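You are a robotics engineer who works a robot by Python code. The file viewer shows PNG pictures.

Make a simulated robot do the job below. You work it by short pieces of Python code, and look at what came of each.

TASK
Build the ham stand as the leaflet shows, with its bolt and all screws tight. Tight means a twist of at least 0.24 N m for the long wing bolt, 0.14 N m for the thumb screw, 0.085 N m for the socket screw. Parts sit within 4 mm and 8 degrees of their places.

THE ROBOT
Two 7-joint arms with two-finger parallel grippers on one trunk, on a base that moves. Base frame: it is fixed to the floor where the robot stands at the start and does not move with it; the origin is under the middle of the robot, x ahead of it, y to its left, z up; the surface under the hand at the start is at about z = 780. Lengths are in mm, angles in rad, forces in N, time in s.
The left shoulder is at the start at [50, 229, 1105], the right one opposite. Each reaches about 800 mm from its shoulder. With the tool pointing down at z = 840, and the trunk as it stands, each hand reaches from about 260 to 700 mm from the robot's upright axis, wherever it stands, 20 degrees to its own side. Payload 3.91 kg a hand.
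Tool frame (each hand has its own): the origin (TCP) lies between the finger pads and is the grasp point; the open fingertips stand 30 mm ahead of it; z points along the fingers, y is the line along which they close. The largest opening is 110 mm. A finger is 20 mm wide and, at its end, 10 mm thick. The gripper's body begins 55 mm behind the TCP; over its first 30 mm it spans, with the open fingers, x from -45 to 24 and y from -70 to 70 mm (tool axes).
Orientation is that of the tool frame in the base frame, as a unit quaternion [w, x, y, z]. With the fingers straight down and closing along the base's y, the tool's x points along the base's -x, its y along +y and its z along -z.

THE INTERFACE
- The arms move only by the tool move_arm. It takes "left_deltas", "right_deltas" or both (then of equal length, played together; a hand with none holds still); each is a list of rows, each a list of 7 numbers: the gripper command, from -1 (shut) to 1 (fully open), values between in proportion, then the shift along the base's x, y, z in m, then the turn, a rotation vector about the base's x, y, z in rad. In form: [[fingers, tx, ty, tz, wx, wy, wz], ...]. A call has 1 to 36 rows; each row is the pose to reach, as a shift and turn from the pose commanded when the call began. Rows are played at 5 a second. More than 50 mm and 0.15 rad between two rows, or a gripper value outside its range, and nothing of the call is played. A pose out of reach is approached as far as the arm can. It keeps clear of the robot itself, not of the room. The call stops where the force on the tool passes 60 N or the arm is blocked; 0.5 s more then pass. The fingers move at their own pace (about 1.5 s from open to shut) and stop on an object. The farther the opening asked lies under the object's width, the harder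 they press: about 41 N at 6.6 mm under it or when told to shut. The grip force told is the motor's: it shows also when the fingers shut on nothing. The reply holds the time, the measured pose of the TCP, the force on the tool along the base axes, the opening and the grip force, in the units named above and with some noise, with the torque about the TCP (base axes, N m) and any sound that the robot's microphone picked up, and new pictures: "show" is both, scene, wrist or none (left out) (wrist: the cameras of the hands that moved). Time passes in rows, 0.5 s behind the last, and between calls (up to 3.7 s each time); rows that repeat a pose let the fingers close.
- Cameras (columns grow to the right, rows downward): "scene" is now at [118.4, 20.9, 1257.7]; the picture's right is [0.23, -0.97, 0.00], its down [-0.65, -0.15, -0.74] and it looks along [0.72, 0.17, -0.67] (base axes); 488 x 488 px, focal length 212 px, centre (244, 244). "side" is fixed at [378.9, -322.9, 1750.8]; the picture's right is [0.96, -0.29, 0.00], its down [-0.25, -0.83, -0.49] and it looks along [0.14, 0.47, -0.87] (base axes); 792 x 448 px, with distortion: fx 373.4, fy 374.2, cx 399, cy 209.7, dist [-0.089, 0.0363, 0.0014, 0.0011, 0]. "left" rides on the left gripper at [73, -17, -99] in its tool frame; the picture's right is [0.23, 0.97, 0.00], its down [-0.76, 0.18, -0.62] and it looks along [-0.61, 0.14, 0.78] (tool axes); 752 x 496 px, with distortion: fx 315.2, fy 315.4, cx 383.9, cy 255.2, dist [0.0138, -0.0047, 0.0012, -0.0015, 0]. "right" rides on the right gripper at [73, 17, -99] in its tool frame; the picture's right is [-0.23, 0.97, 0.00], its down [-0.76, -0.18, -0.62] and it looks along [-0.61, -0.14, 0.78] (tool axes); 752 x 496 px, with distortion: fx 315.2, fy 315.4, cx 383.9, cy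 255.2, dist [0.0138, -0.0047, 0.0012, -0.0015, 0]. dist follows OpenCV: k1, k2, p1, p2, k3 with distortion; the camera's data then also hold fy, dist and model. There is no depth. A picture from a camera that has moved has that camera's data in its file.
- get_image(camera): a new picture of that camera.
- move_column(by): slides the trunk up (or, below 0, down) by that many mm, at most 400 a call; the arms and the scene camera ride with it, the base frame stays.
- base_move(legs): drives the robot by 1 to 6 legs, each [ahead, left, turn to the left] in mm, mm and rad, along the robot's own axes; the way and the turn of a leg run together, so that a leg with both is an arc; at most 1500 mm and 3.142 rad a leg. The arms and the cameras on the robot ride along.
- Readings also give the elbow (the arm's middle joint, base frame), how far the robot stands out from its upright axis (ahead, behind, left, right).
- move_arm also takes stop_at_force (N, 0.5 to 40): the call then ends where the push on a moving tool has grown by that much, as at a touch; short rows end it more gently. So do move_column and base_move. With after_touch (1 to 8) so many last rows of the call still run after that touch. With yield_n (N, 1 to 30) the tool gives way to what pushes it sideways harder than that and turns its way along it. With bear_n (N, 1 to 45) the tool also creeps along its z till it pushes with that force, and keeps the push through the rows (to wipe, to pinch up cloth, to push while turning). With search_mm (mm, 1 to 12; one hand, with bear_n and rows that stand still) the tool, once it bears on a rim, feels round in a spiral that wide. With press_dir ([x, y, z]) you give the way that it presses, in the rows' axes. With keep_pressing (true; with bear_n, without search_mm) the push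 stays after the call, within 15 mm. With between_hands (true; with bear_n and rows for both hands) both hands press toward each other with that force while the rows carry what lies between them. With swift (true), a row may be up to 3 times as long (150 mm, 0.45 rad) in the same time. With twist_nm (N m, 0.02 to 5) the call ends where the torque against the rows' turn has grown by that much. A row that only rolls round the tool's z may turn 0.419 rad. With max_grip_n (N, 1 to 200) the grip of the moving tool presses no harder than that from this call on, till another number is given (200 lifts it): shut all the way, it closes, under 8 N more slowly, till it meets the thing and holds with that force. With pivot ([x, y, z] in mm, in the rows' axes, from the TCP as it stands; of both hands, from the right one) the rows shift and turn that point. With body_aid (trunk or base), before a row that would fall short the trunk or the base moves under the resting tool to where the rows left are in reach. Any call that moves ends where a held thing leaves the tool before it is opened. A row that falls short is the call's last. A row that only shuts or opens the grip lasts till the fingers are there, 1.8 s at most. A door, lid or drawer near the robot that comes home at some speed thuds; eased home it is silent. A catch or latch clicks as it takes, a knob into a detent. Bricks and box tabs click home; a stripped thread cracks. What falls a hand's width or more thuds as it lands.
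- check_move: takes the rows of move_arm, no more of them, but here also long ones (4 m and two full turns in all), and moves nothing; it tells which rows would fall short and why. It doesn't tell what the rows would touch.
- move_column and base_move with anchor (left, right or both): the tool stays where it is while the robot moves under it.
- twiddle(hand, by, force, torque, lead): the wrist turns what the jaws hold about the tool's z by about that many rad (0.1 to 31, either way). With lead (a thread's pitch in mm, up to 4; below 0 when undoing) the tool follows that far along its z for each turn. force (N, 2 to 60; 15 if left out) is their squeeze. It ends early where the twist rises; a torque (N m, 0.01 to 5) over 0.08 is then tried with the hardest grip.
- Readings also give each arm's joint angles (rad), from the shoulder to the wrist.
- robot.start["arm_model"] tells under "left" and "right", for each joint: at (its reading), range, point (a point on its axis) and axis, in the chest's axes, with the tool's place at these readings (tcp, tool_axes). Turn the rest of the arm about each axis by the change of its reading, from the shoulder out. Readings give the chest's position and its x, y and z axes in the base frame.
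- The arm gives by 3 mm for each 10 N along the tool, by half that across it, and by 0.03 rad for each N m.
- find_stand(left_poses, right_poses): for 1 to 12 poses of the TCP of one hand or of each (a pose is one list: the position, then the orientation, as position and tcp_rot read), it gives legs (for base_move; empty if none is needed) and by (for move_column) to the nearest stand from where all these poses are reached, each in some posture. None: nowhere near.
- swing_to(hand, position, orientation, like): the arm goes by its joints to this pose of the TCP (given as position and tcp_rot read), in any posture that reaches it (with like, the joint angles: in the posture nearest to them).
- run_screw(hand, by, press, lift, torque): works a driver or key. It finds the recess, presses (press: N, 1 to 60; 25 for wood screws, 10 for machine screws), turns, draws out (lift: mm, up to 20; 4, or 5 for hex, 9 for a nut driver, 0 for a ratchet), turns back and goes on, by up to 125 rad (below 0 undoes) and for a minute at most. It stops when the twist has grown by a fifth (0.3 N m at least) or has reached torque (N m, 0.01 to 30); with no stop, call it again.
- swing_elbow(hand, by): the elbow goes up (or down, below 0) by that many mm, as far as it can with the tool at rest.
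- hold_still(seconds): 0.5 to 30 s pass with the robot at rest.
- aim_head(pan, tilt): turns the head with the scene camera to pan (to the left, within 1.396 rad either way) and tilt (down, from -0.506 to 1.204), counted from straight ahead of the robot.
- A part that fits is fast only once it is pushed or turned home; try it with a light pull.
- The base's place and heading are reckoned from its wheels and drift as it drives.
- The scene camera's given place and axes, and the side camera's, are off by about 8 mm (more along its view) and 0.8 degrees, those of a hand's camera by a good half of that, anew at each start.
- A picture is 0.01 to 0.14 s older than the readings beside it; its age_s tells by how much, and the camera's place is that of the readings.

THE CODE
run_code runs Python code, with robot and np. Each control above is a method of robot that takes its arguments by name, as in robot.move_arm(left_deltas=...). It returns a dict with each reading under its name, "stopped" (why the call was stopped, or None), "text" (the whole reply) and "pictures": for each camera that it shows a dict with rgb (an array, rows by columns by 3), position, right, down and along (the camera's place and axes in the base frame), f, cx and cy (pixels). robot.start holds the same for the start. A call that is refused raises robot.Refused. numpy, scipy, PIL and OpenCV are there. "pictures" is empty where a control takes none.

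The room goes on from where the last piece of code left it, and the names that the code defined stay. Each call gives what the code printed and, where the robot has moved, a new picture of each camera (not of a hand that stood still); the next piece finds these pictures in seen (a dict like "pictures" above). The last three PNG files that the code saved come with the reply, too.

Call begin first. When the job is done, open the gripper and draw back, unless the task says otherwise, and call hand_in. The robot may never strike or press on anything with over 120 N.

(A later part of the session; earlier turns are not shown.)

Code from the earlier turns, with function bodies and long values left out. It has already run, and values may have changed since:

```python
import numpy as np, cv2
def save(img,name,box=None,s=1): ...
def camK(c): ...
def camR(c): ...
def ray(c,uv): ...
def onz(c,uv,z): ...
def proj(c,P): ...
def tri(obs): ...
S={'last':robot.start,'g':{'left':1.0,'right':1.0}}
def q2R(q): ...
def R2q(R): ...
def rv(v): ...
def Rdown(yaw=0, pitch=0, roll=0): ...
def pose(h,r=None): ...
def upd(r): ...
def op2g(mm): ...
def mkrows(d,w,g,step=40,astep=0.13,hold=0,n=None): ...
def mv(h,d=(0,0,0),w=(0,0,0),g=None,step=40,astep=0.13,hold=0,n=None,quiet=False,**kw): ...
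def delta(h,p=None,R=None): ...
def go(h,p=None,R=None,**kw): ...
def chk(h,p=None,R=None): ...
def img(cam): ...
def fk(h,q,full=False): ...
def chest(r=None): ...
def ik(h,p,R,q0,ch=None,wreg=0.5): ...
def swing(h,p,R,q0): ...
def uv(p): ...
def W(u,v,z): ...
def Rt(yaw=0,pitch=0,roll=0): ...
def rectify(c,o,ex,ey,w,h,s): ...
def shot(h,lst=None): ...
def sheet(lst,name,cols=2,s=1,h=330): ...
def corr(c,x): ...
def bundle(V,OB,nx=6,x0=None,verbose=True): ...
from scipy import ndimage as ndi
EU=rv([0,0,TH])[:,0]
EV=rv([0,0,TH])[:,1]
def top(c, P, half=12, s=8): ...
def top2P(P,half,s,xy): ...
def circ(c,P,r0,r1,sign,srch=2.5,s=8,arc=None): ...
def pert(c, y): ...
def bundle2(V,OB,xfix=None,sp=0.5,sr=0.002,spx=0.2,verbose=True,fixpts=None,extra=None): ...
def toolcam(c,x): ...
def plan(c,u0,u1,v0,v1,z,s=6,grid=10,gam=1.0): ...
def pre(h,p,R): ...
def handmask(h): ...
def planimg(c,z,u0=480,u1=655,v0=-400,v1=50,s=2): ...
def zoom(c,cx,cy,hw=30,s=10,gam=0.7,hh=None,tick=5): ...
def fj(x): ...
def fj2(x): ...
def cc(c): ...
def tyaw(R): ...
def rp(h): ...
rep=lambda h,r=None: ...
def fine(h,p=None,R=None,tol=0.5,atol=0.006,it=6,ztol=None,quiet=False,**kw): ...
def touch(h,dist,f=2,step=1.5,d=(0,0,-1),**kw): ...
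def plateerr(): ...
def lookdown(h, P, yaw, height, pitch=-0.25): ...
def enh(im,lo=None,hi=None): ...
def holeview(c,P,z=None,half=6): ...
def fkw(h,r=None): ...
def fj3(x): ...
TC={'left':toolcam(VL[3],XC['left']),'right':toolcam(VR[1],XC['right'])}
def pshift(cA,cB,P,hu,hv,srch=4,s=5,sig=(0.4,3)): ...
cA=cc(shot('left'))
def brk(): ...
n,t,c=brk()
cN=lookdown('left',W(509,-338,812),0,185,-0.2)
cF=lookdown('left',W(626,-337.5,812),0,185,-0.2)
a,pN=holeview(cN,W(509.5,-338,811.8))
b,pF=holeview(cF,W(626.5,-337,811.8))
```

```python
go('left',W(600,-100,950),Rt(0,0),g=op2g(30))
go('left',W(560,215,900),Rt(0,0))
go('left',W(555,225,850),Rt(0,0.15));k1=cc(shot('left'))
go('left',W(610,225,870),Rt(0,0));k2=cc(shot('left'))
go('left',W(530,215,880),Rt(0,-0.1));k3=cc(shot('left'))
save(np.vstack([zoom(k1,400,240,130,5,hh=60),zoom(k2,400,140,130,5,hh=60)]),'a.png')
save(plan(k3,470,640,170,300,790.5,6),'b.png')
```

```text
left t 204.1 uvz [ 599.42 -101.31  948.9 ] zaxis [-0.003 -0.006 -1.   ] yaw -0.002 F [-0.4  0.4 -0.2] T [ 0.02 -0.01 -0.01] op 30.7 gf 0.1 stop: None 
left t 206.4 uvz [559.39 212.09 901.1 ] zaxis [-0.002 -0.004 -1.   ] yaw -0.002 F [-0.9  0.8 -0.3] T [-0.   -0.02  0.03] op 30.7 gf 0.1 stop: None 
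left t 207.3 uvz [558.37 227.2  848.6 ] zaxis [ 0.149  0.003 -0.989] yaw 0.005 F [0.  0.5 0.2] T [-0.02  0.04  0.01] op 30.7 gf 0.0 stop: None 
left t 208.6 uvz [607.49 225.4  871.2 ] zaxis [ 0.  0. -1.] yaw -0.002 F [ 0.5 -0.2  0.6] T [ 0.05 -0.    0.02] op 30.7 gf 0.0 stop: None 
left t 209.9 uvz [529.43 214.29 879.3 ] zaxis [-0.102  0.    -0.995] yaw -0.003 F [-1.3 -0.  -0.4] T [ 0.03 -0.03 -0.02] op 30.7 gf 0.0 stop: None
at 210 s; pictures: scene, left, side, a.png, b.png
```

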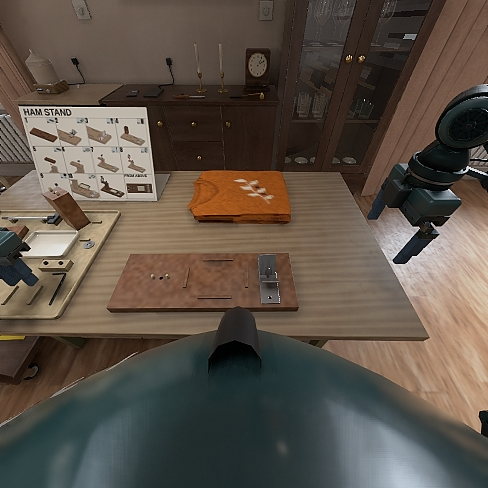

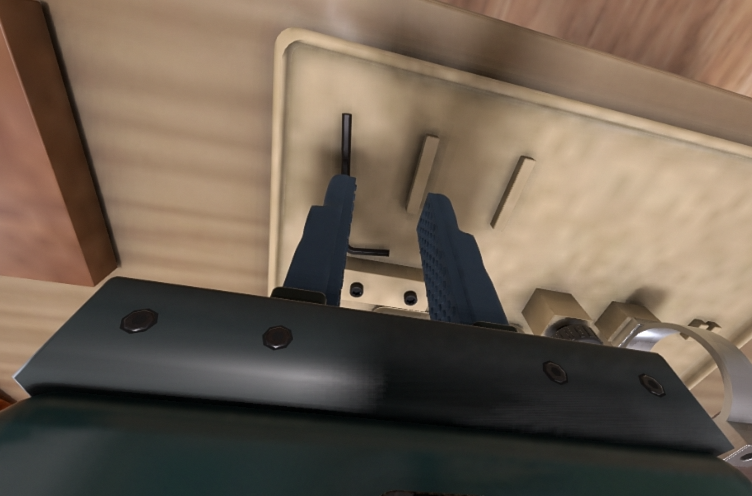

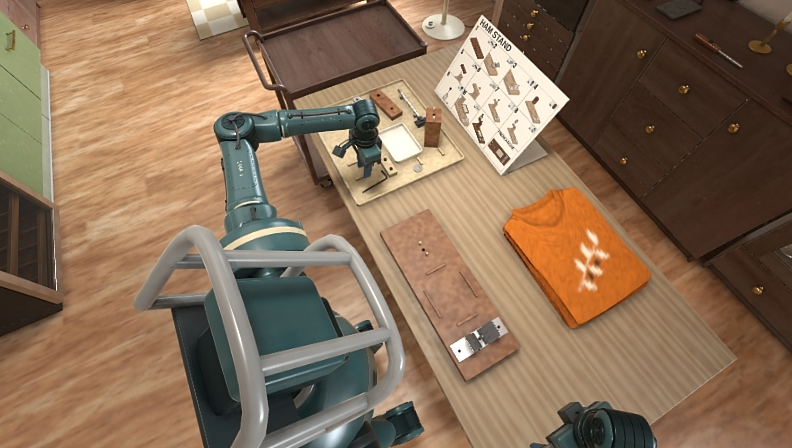

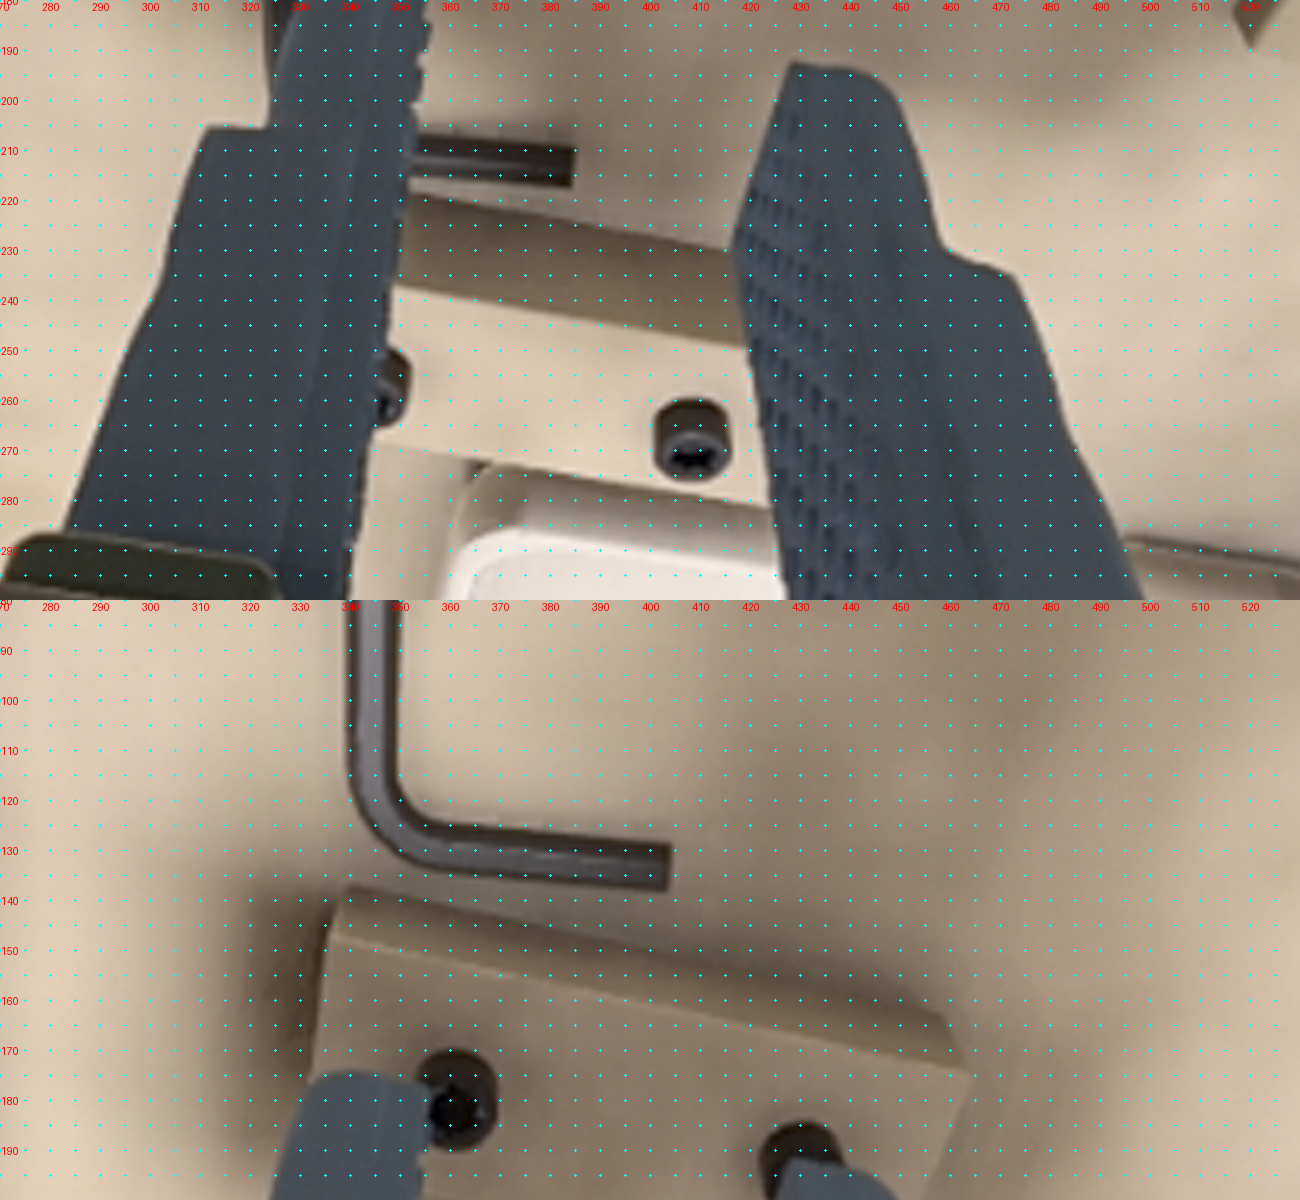

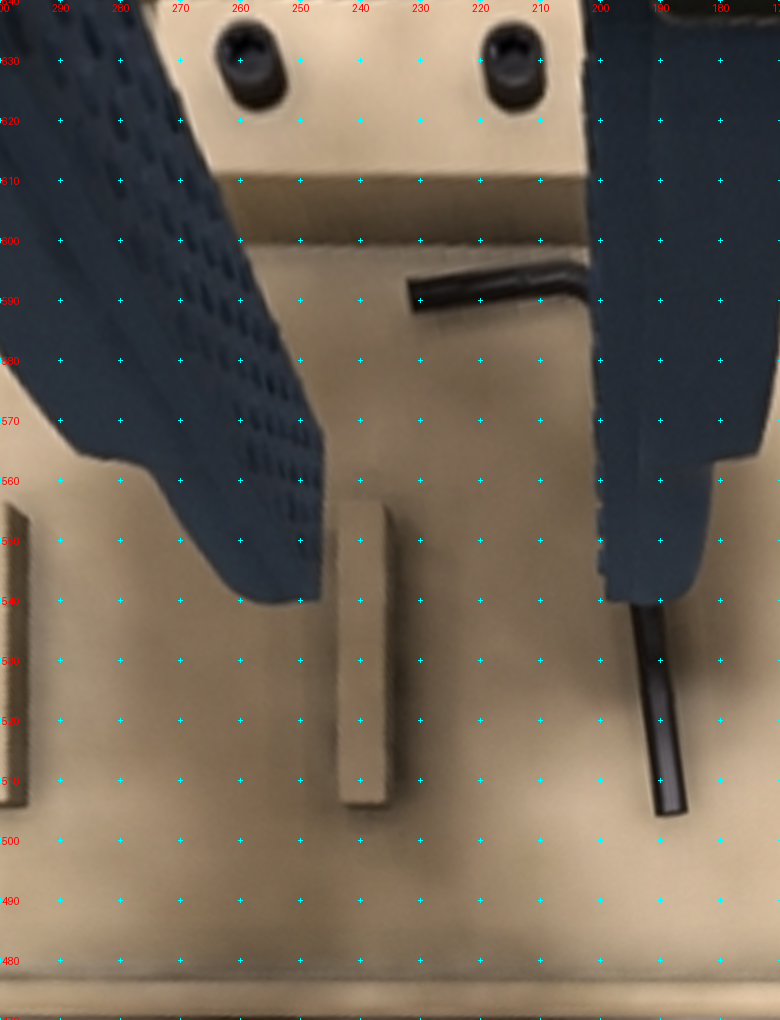

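```python
def intool(h,px,axis,val):
    o,v=ray(TC[h],px);return o+v*(val-o[axis])/v[axis]
go('left',W(614.1,215.7,870),Rt(0,0),g=op2g(24),max_grip_n=200)
fine('left',W(614.1,215.7,848),Rt(0,0),tol=0.8,it=4)
c=cc(shot('left'))
p,rr,q=circ(c,W(614.1,215.7,812),4,5.4,0,srch=3);print(uv(p),rr)
save(zoom(c,385,195,45,10),'a.png')
touch('left',18,3,0.7)
c=cc(shot('left'));save(zoom(c,385,205,45,10),'b.png')
```

```text
left t 211.4 uvz [613.71 217.31 870.9 ] zaxis [ 0.002 -0.004 -1.   ] yaw 0.000 F [ 0.4 -0.6 -0.8] T [-0.01  0.01  0.02] op 23.8 gf 0.2 stop: None 
left t 213.8 uvz [612.33 215.04 848.2 ] zaxis [-0.002  0.002 -1.   ] yaw 0.002 F [-0.6  0.   0.5] T [0.02 0.01 0.01] op 23.8 gf 0.0 stop: None 
[615.386 213.602 812.   ] 4.767840998154141
left t 219.7 uvz [613.92 215.84 834.2 ] zaxis [-0.004  0.002 -1.   ] yaw 0.002 F [-0.1  0.1  0.5] T [ 0.03 -0.01  0.  ] op 23.8 gf 0.0 stop: stopped in row 24 (left hand): the force on the tool changed by as much as was asked; the commanded pose now lies on the row's line, as far along as the tool got
at 220 s; pictures: scene, left, side, a.png, b.png
```

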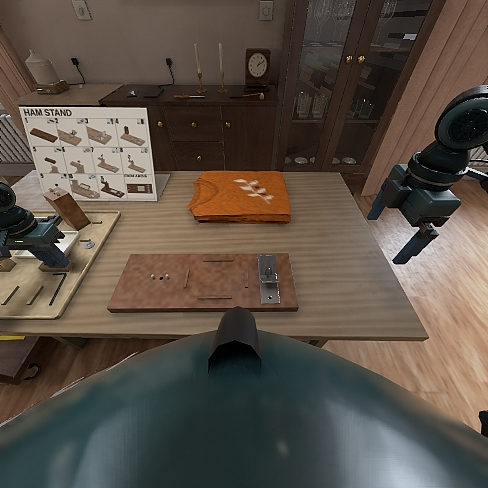

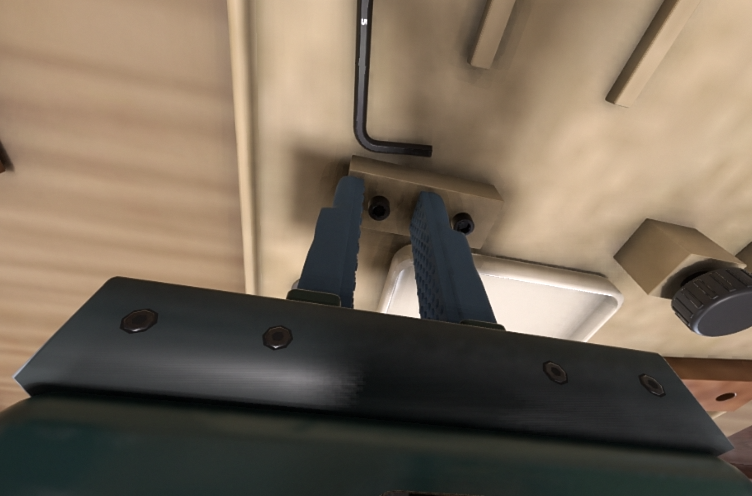

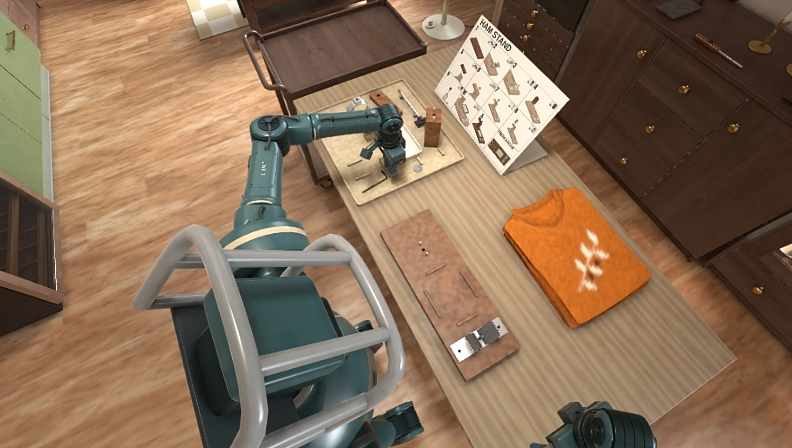

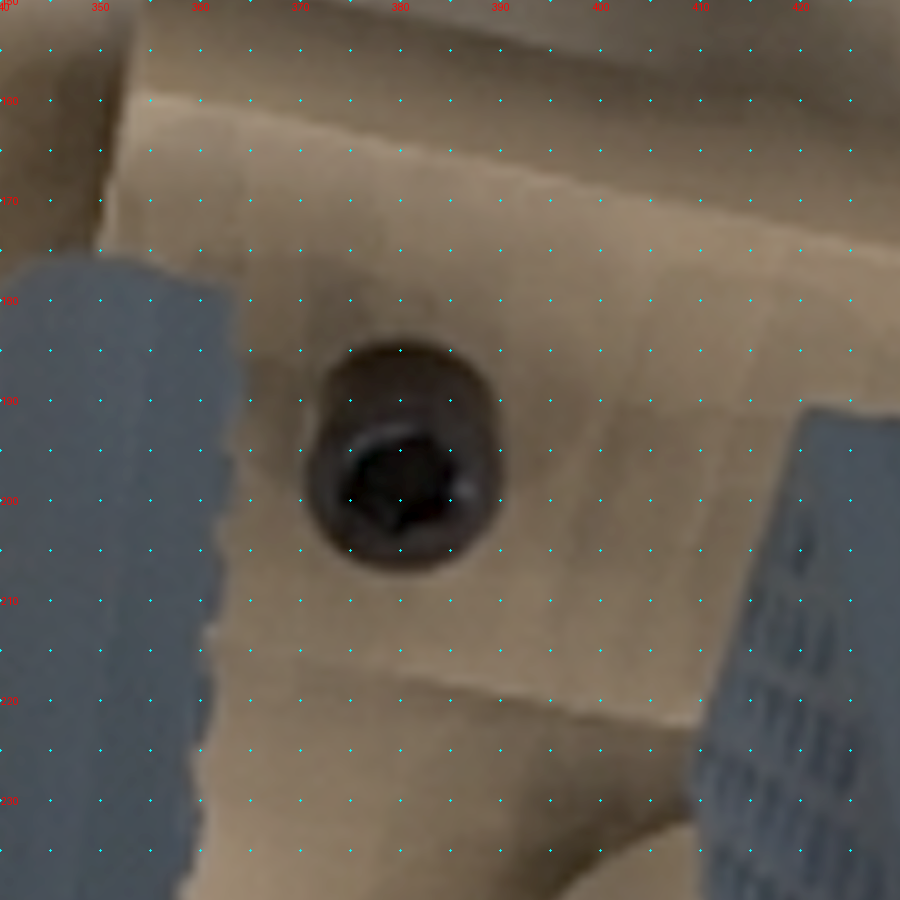

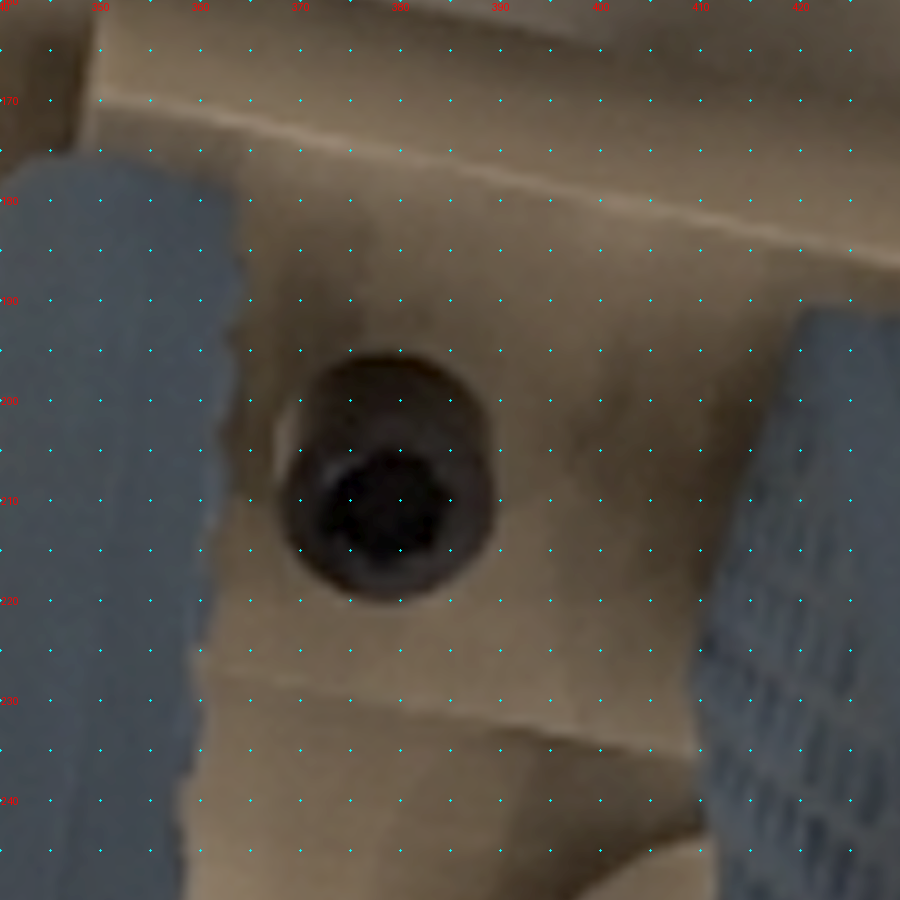

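```python
print(intool('left',(378.5,210.5),2,24),intool('left',(378.5,210.5),2,26.4))
e=intool('left',(378.5,210.5),2,25.5);p,R=pose('left')
mv('left',R@np.array([e[0],e[1],0])+[0,0,1.0],hold=2)
c=cc(shot('left'));a=zoom(c,385,205,35,10)
mv('left',g=-1,hold=1,max_grip_n=30)
c=cc(shot('left'));b=zoom(c,385,205,35,10)
save(np.hstack([a,b]),'a.png')
```

```text
[ 0.801 -4.482 24.   ] [-0.58  -4.211 26.4  ]
left t 220.8 uvz [612.54 213.05 834.9 ] zaxis [-0.004  0.004 -1.   ] yaw 0.002 F [-1.1 -0.4  0.1] T [-0.01 -0.02 -0.01] op 23.5 gf 0.1 stop: None 
left t 222.5 uvz [612.64 213.03 835.  ] zaxis [-0.004  0.002 -1.   ] yaw 0.002 F [ 0.6  1.2 -0.3] T [0. 0. 0.] op 8.4 gf 27.9 stop: None
at 223 s; pictures: scene, left, side, a.png
```

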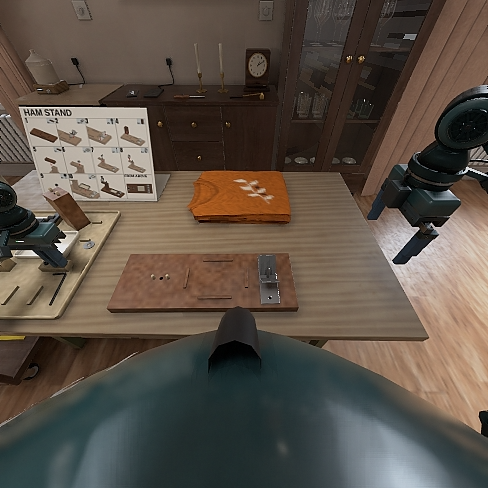

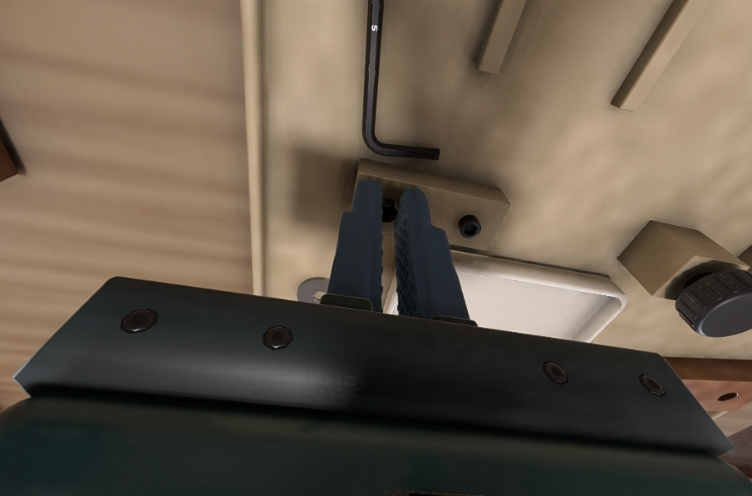

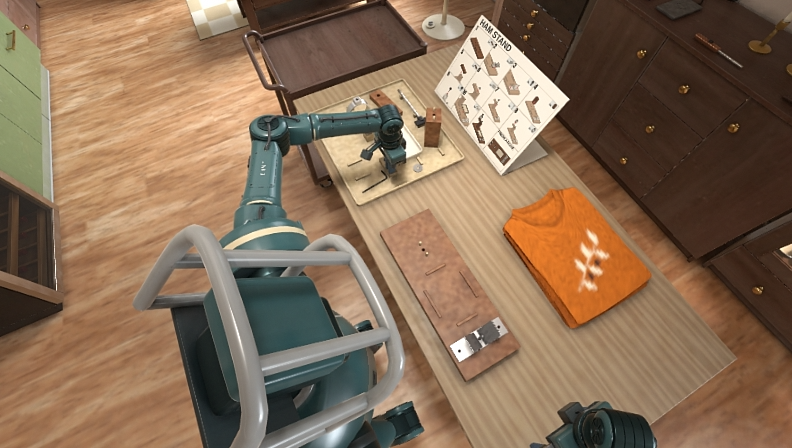

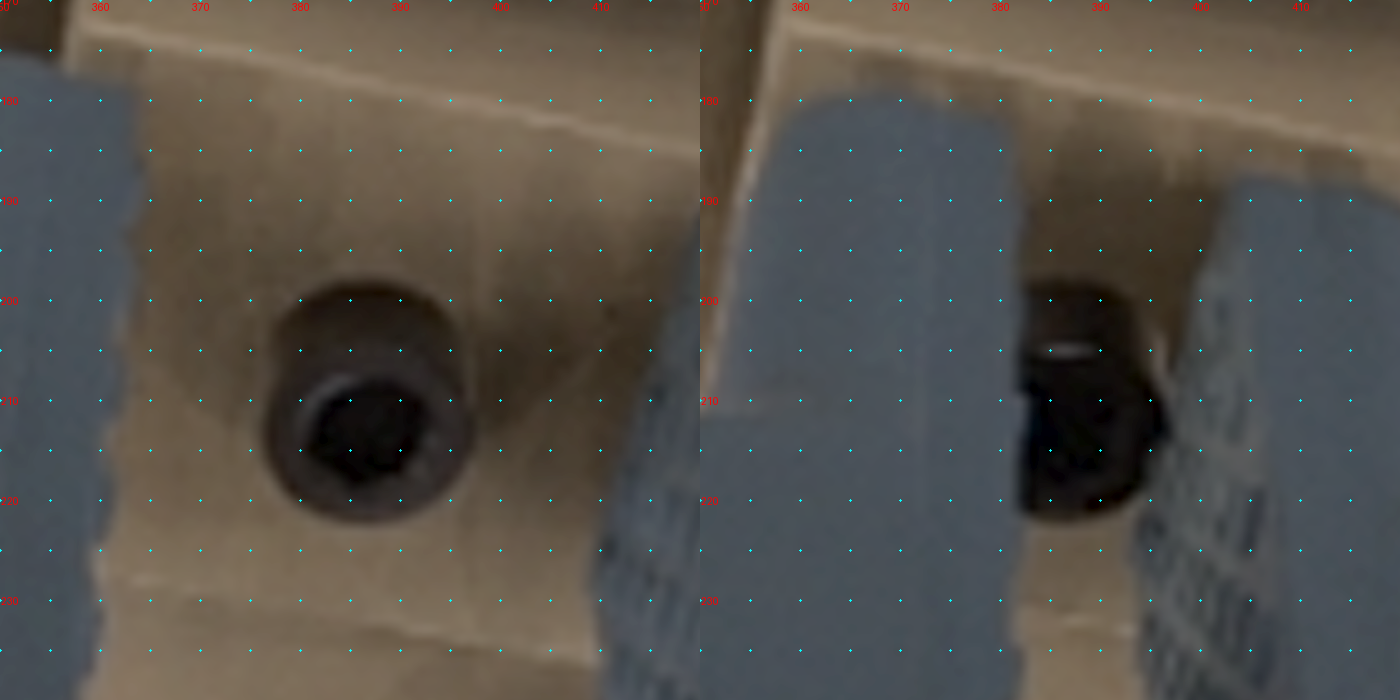

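```python
mv('left',(0,0,30),step=4,hold=1)
c=cc(shot('left'));a=zoom(c,388,200,35,10)
go('left',W(580,150,920),Rt(0,0),step=35)
go('left',W(509,-300,910),Rt(0,0),step=40)
fine('left',W(509,-338,868),Rt(0,0),tol=1,it=3,step=15)
go('right',W(520,-440,870),Rt(np.pi/2,0.45));print(S['last']['right_joint angles'])
c=cc(shot('left'));b=zoom(c,388,200,35,10)
cr=cc(shot('right'))
save(np.hstack([a,b]),'a.png')
q=proj(cr,W(509,-338,822));save(zoom(cr,*q,50,10),'b.png')
```

```text
left t 224.9 uvz [614.01 212.76 864.7 ] zaxis [-0.002  0.002 -1.   ] yaw 0.002 F [-0.1 -0.3  0.1] T [ 0.01 -0.01 -0.02] op 8.4 gf 27.9 stop: None 
left t 226.5 uvz [579.68 150.64 919.8 ] zaxis [-0.    -0.002 -1.   ] yaw 0.004 F [-0.2  0.   0. ] T [ 0.02 -0.    0.  ] op 8.4 gf 28.1 stop: None 
left t 229.4 uvz [ 506.26 -298.63  914.9 ] zaxis [ 0.     0.002 -1.   ] yaw -0.006 F [-0.5  0.3 -0.7] T [-0.01  0.01 -0.04] op 8.4 gf 27.9 stop: None 
left t 231.8 uvz [ 510.32 -338.53  868.3 ] zaxis [-0.002  0.002 -1.   ] yaw 0.002 F [ 0.6 -0.2  0.8] T [-0.02 -0.01 -0.01] op 8.4 gf 28.0 stop: None 
right t 233.3 uvz [ 519.4  -441.18  872.1 ] zaxis [-0.005  0.437 -0.9  ] yaw 1.572 F [ 0.3 -0.5  1. ] T [ 0.02 -0.    0.04] op 110.0 gf 0.0 stop: None 
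[1.126, 1.119, -1.356, 2.18, 1.557, -1.145, -0.59]
at 234 s; pictures: scene, right, left, side, a.png, b.png
```

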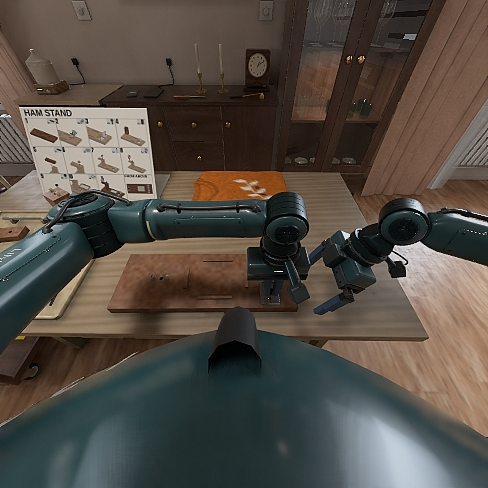

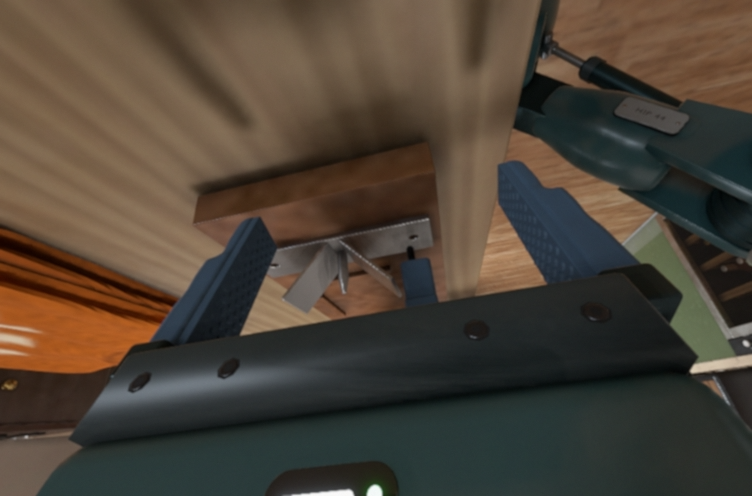

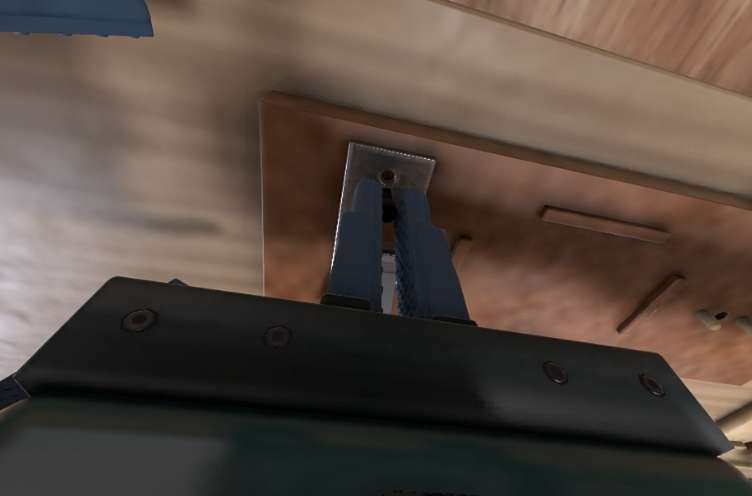

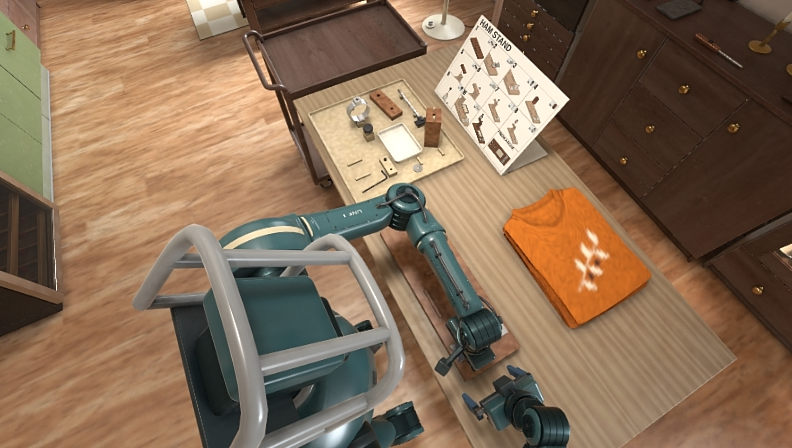

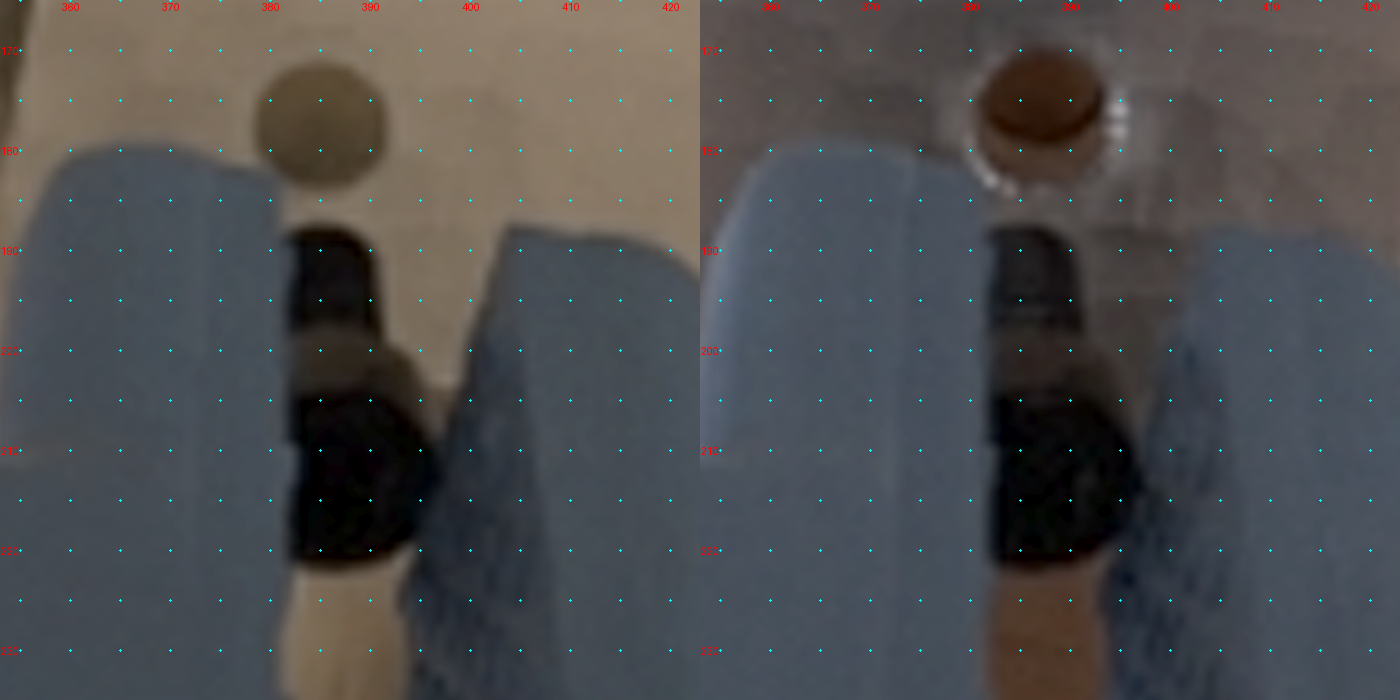

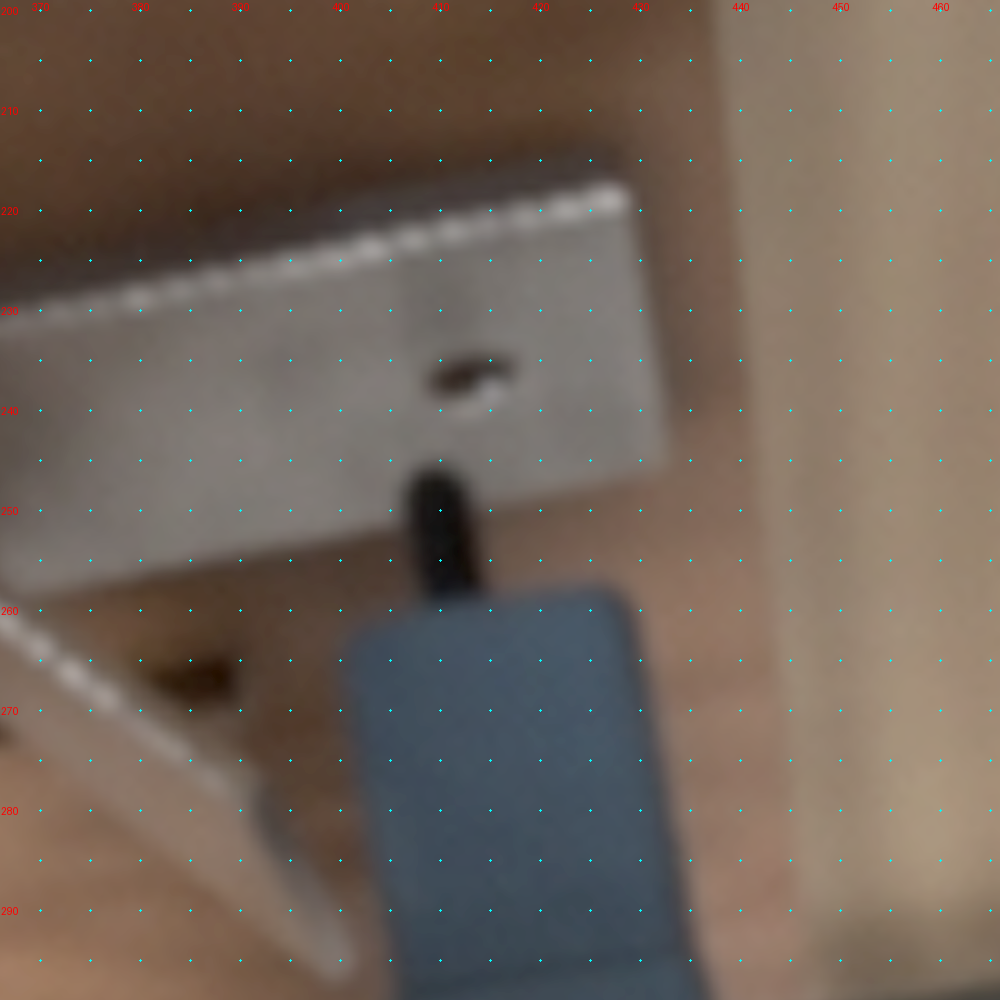

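```python
ph,e1=tri([(c,(387.2,177)),(cr,(413.2,237.6))]);pt,e2=tri([(c,(385.5,191.5)),(cr,(409.5,247.3))])
print(uv(ph),e1,uv(pt),e2,uv(pt-ph));p,R=c['tool'];print('tip in tool',R.T@(pt-p))
print(uv(onz(c,(387.2,177),811.8)),uv(onz(cr,(413.2,237.6),811.8)))
d=ph-pt;mv('left',[d[0],d[1],d[2]+4],hold=2,step=5)
def two(P,hw=30,s=10,name='a.png',gam=0.7):
    c=cc(shot('left'));cr=cc(shot('right'))
    save(np.hstack([zoom(c,*proj(c,P),hw,s,gam),zoom(cr,*proj(cr,P),hw,s,gam)]),name);return c,cr
c,cr=two(W(509,-338,818))
```

```text
[ 509.232 -338.41   811.899] [0.11, 0.11] [ 513.436 -338.457  819.727] [0.04, 0.04] [ 4.204 -0.047  7.828]
tip in tool [-3.226  0.059 48.467]
[ 509.162 -338.424  811.8  ] [ 509.336 -338.129  811.8  ]
left t 235.1 uvz [ 507.26 -338.01  864.8 ] zaxis [-0.002  0.002 -1.   ] yaw 0.002 F [0.  0.2 0. ] T [-0.01  0.01 -0.02] op 8.4 gf 27.8 stop: None
at 236 s; pictures: scene, left, side, a.png
```

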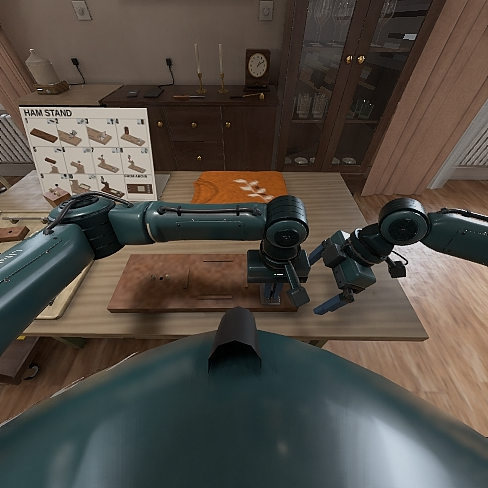

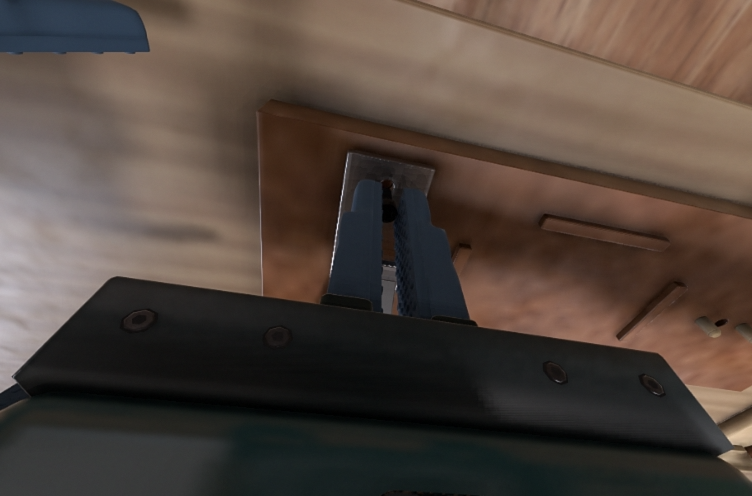

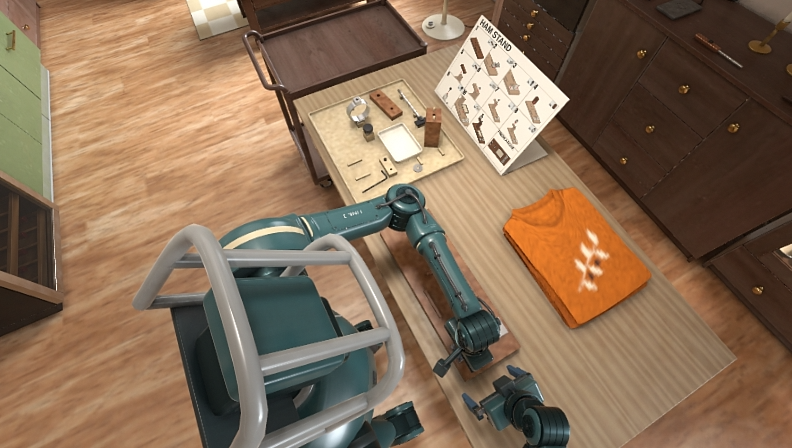

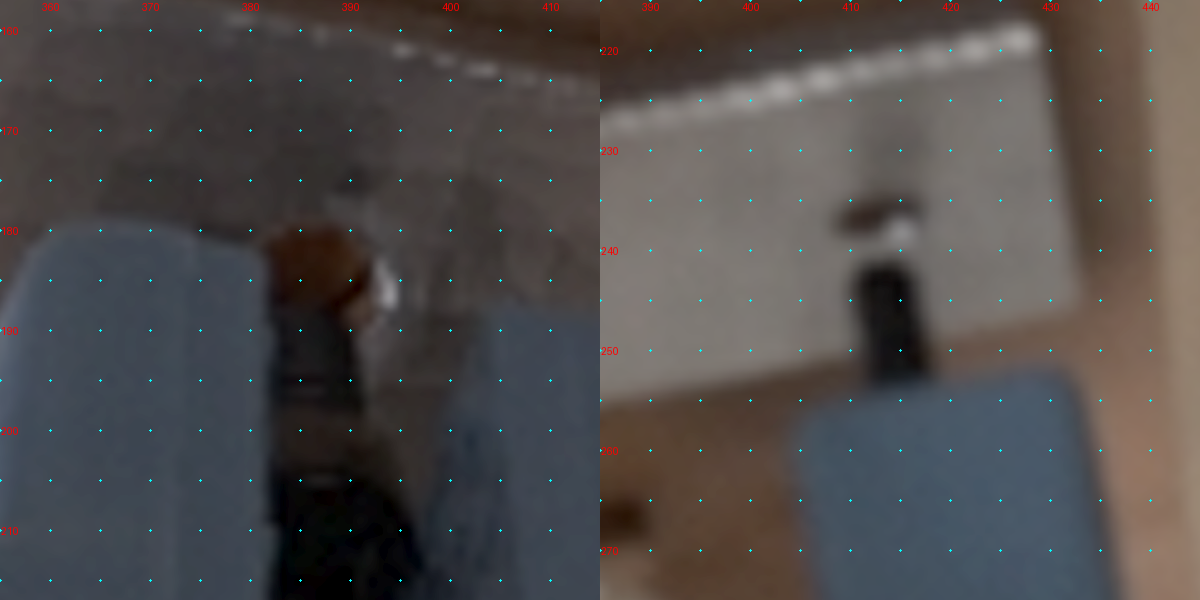

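```python
ph,e1=tri([(c,(386.3,186.5)),(cr,(413,237.5))]);pt,e2=tri([(c,(385.5,191.5)),(cr,(413.5,242.5))]);print(uv(pt-ph))
d=ph-pt
r=mv('left',[d[0]*2,d[1]*2,-16],step=0.8,stop_at_force=2.5) if False else touch('left',17,2.5,0.8)
c,cr=two(W(509,-338,818))
```

```text
[ 0.372 -0.401  4.728]
left t 241.0 uvz [ 506.57 -337.88  847.8 ] zaxis [-0.002  0.004 -1.   ] yaw 0.002 F [ 0.2 -0.   0.5] T [ 0.03 -0.03 -0.01] op 8.4 gf 28.3 stop: stopped in row 22 (left hand): the force on the tool changed by as much as was asked; the commanded pose now lies on the row's line, as far along as the tool got
at 242 s; pictures: scene, left, side, a.png
```

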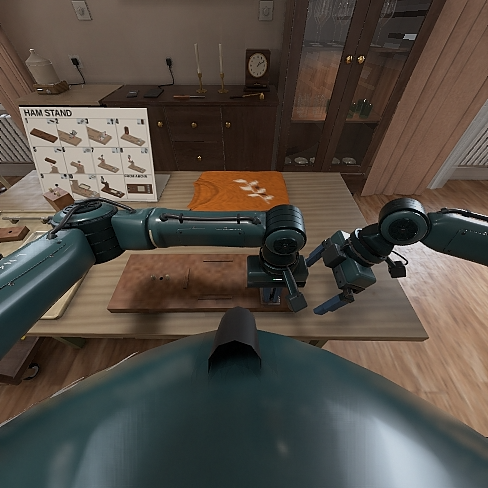

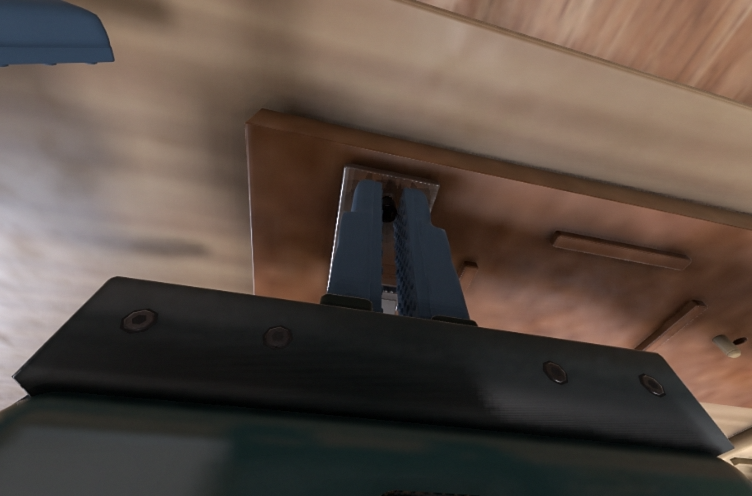

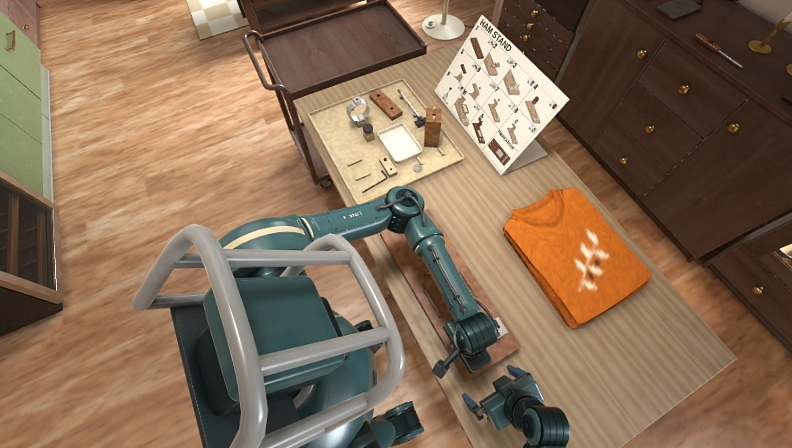

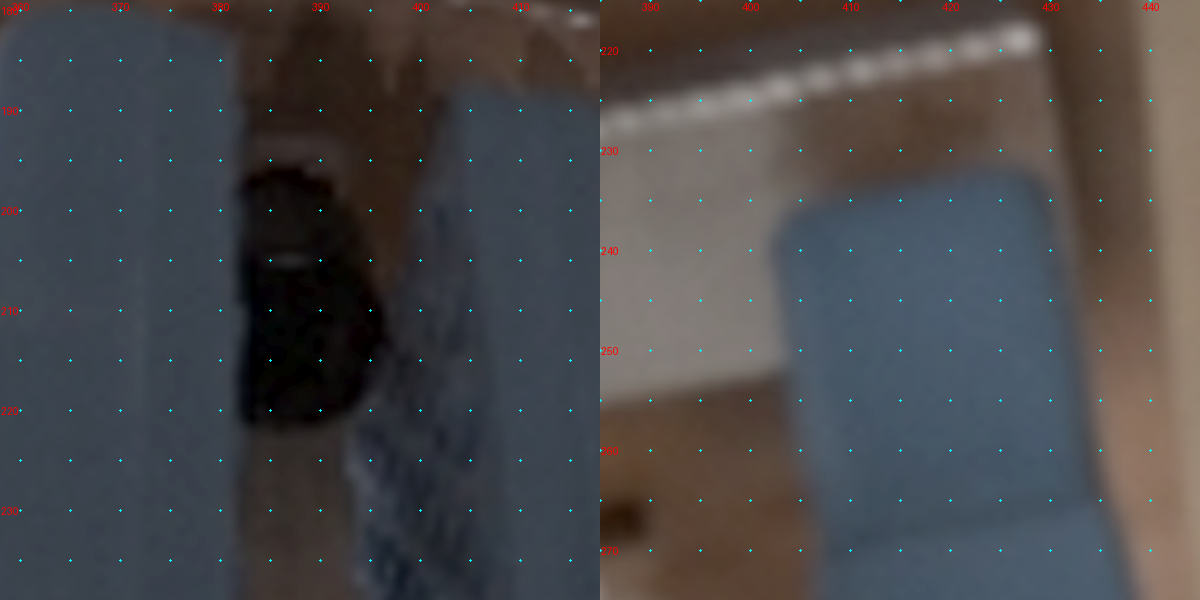

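```python
mv('left',g=op2g(22),hold=1)
mv('left',(0,0,25),step=8)
c,cr=two(W(509,-338,820))
mv('left',(0,0,50),step=25)
go('left',W(600,100,930),Rt(0,0))
go('left',W(614,253,880),Rt(0,0))
fine('left',W(614.5,252.6,848),Rt(0,0),tol=0.8,it=4)
touch('left',18,3,0.9)
c=cc(shot('left'));save(zoom(c,385,205,35,10),'b.png')
```

```text
left t 242.8 uvz [ 506.69 -337.8   847.8 ] zaxis [-0.002  0.002 -1.   ] yaw 0.002 F [-0.3  0.1 -0.1] T [ 0.02 -0.02 -0.02] op 22.3 gf 0.1 stop: None 
left t 244.0 uvz [ 506.67 -338.92  873.3 ] zaxis [-0.002  0.002 -1.   ] yaw 0.004 F [-0.5  0.5  0. ] T [-0.   -0.01 -0.01] op 22.3 gf 0.0 stop: None 
left t 245.7 uvz [ 507.   -337.76  924.  ] zaxis [-0.002  0.002 -1.   ] yaw 0.002 F [-0.  -0.2 -0.1] T [-0.01 -0.02  0.05] op 22.3 gf 0.1 stop: None 
left t 248.6 uvz [600.28  99.22 927.8 ] zaxis [-0.002 -0.004 -1.   ] yaw -0.006 F [ 0.2 -0.5  0.1] T [ 0.   -0.03  0.  ] op 22.3 gf 0.1 stop: None 
left t 250.0 uvz [613.19 252.   883.7 ] zaxis [ 0.004  0.002 -1.   ] yaw 0.002 F [ 0.6 -0.   0.7] T [-0.01  0.01  0.02] op 22.3 gf 0.2 stop: None 
left t 253.0 uvz [615.09 252.84 848.2 ] zaxis [-0.006  0.005 -1.   ] yaw -0.004 F [-0.4 -0.  -0.5] T [0.   0.01 0.04] op 22.3 gf 0.0 stop: None 
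left t 257.5 uvz [614.08 254.37 833.9 ] zaxis [-0.004  0.    -1.   ] yaw 0.000 F [-0.  -0.5 -0.2] T [-0.03  0.02 -0.02] op 22.3 gf 0.1 stop: stopped in row 20 (left hand): the force on the tool changed by as much as was asked; the commanded pose now lies on the row's line, as far along as the tool got
at 258 s; pictures: scene, left, side, a.png, b.png
```

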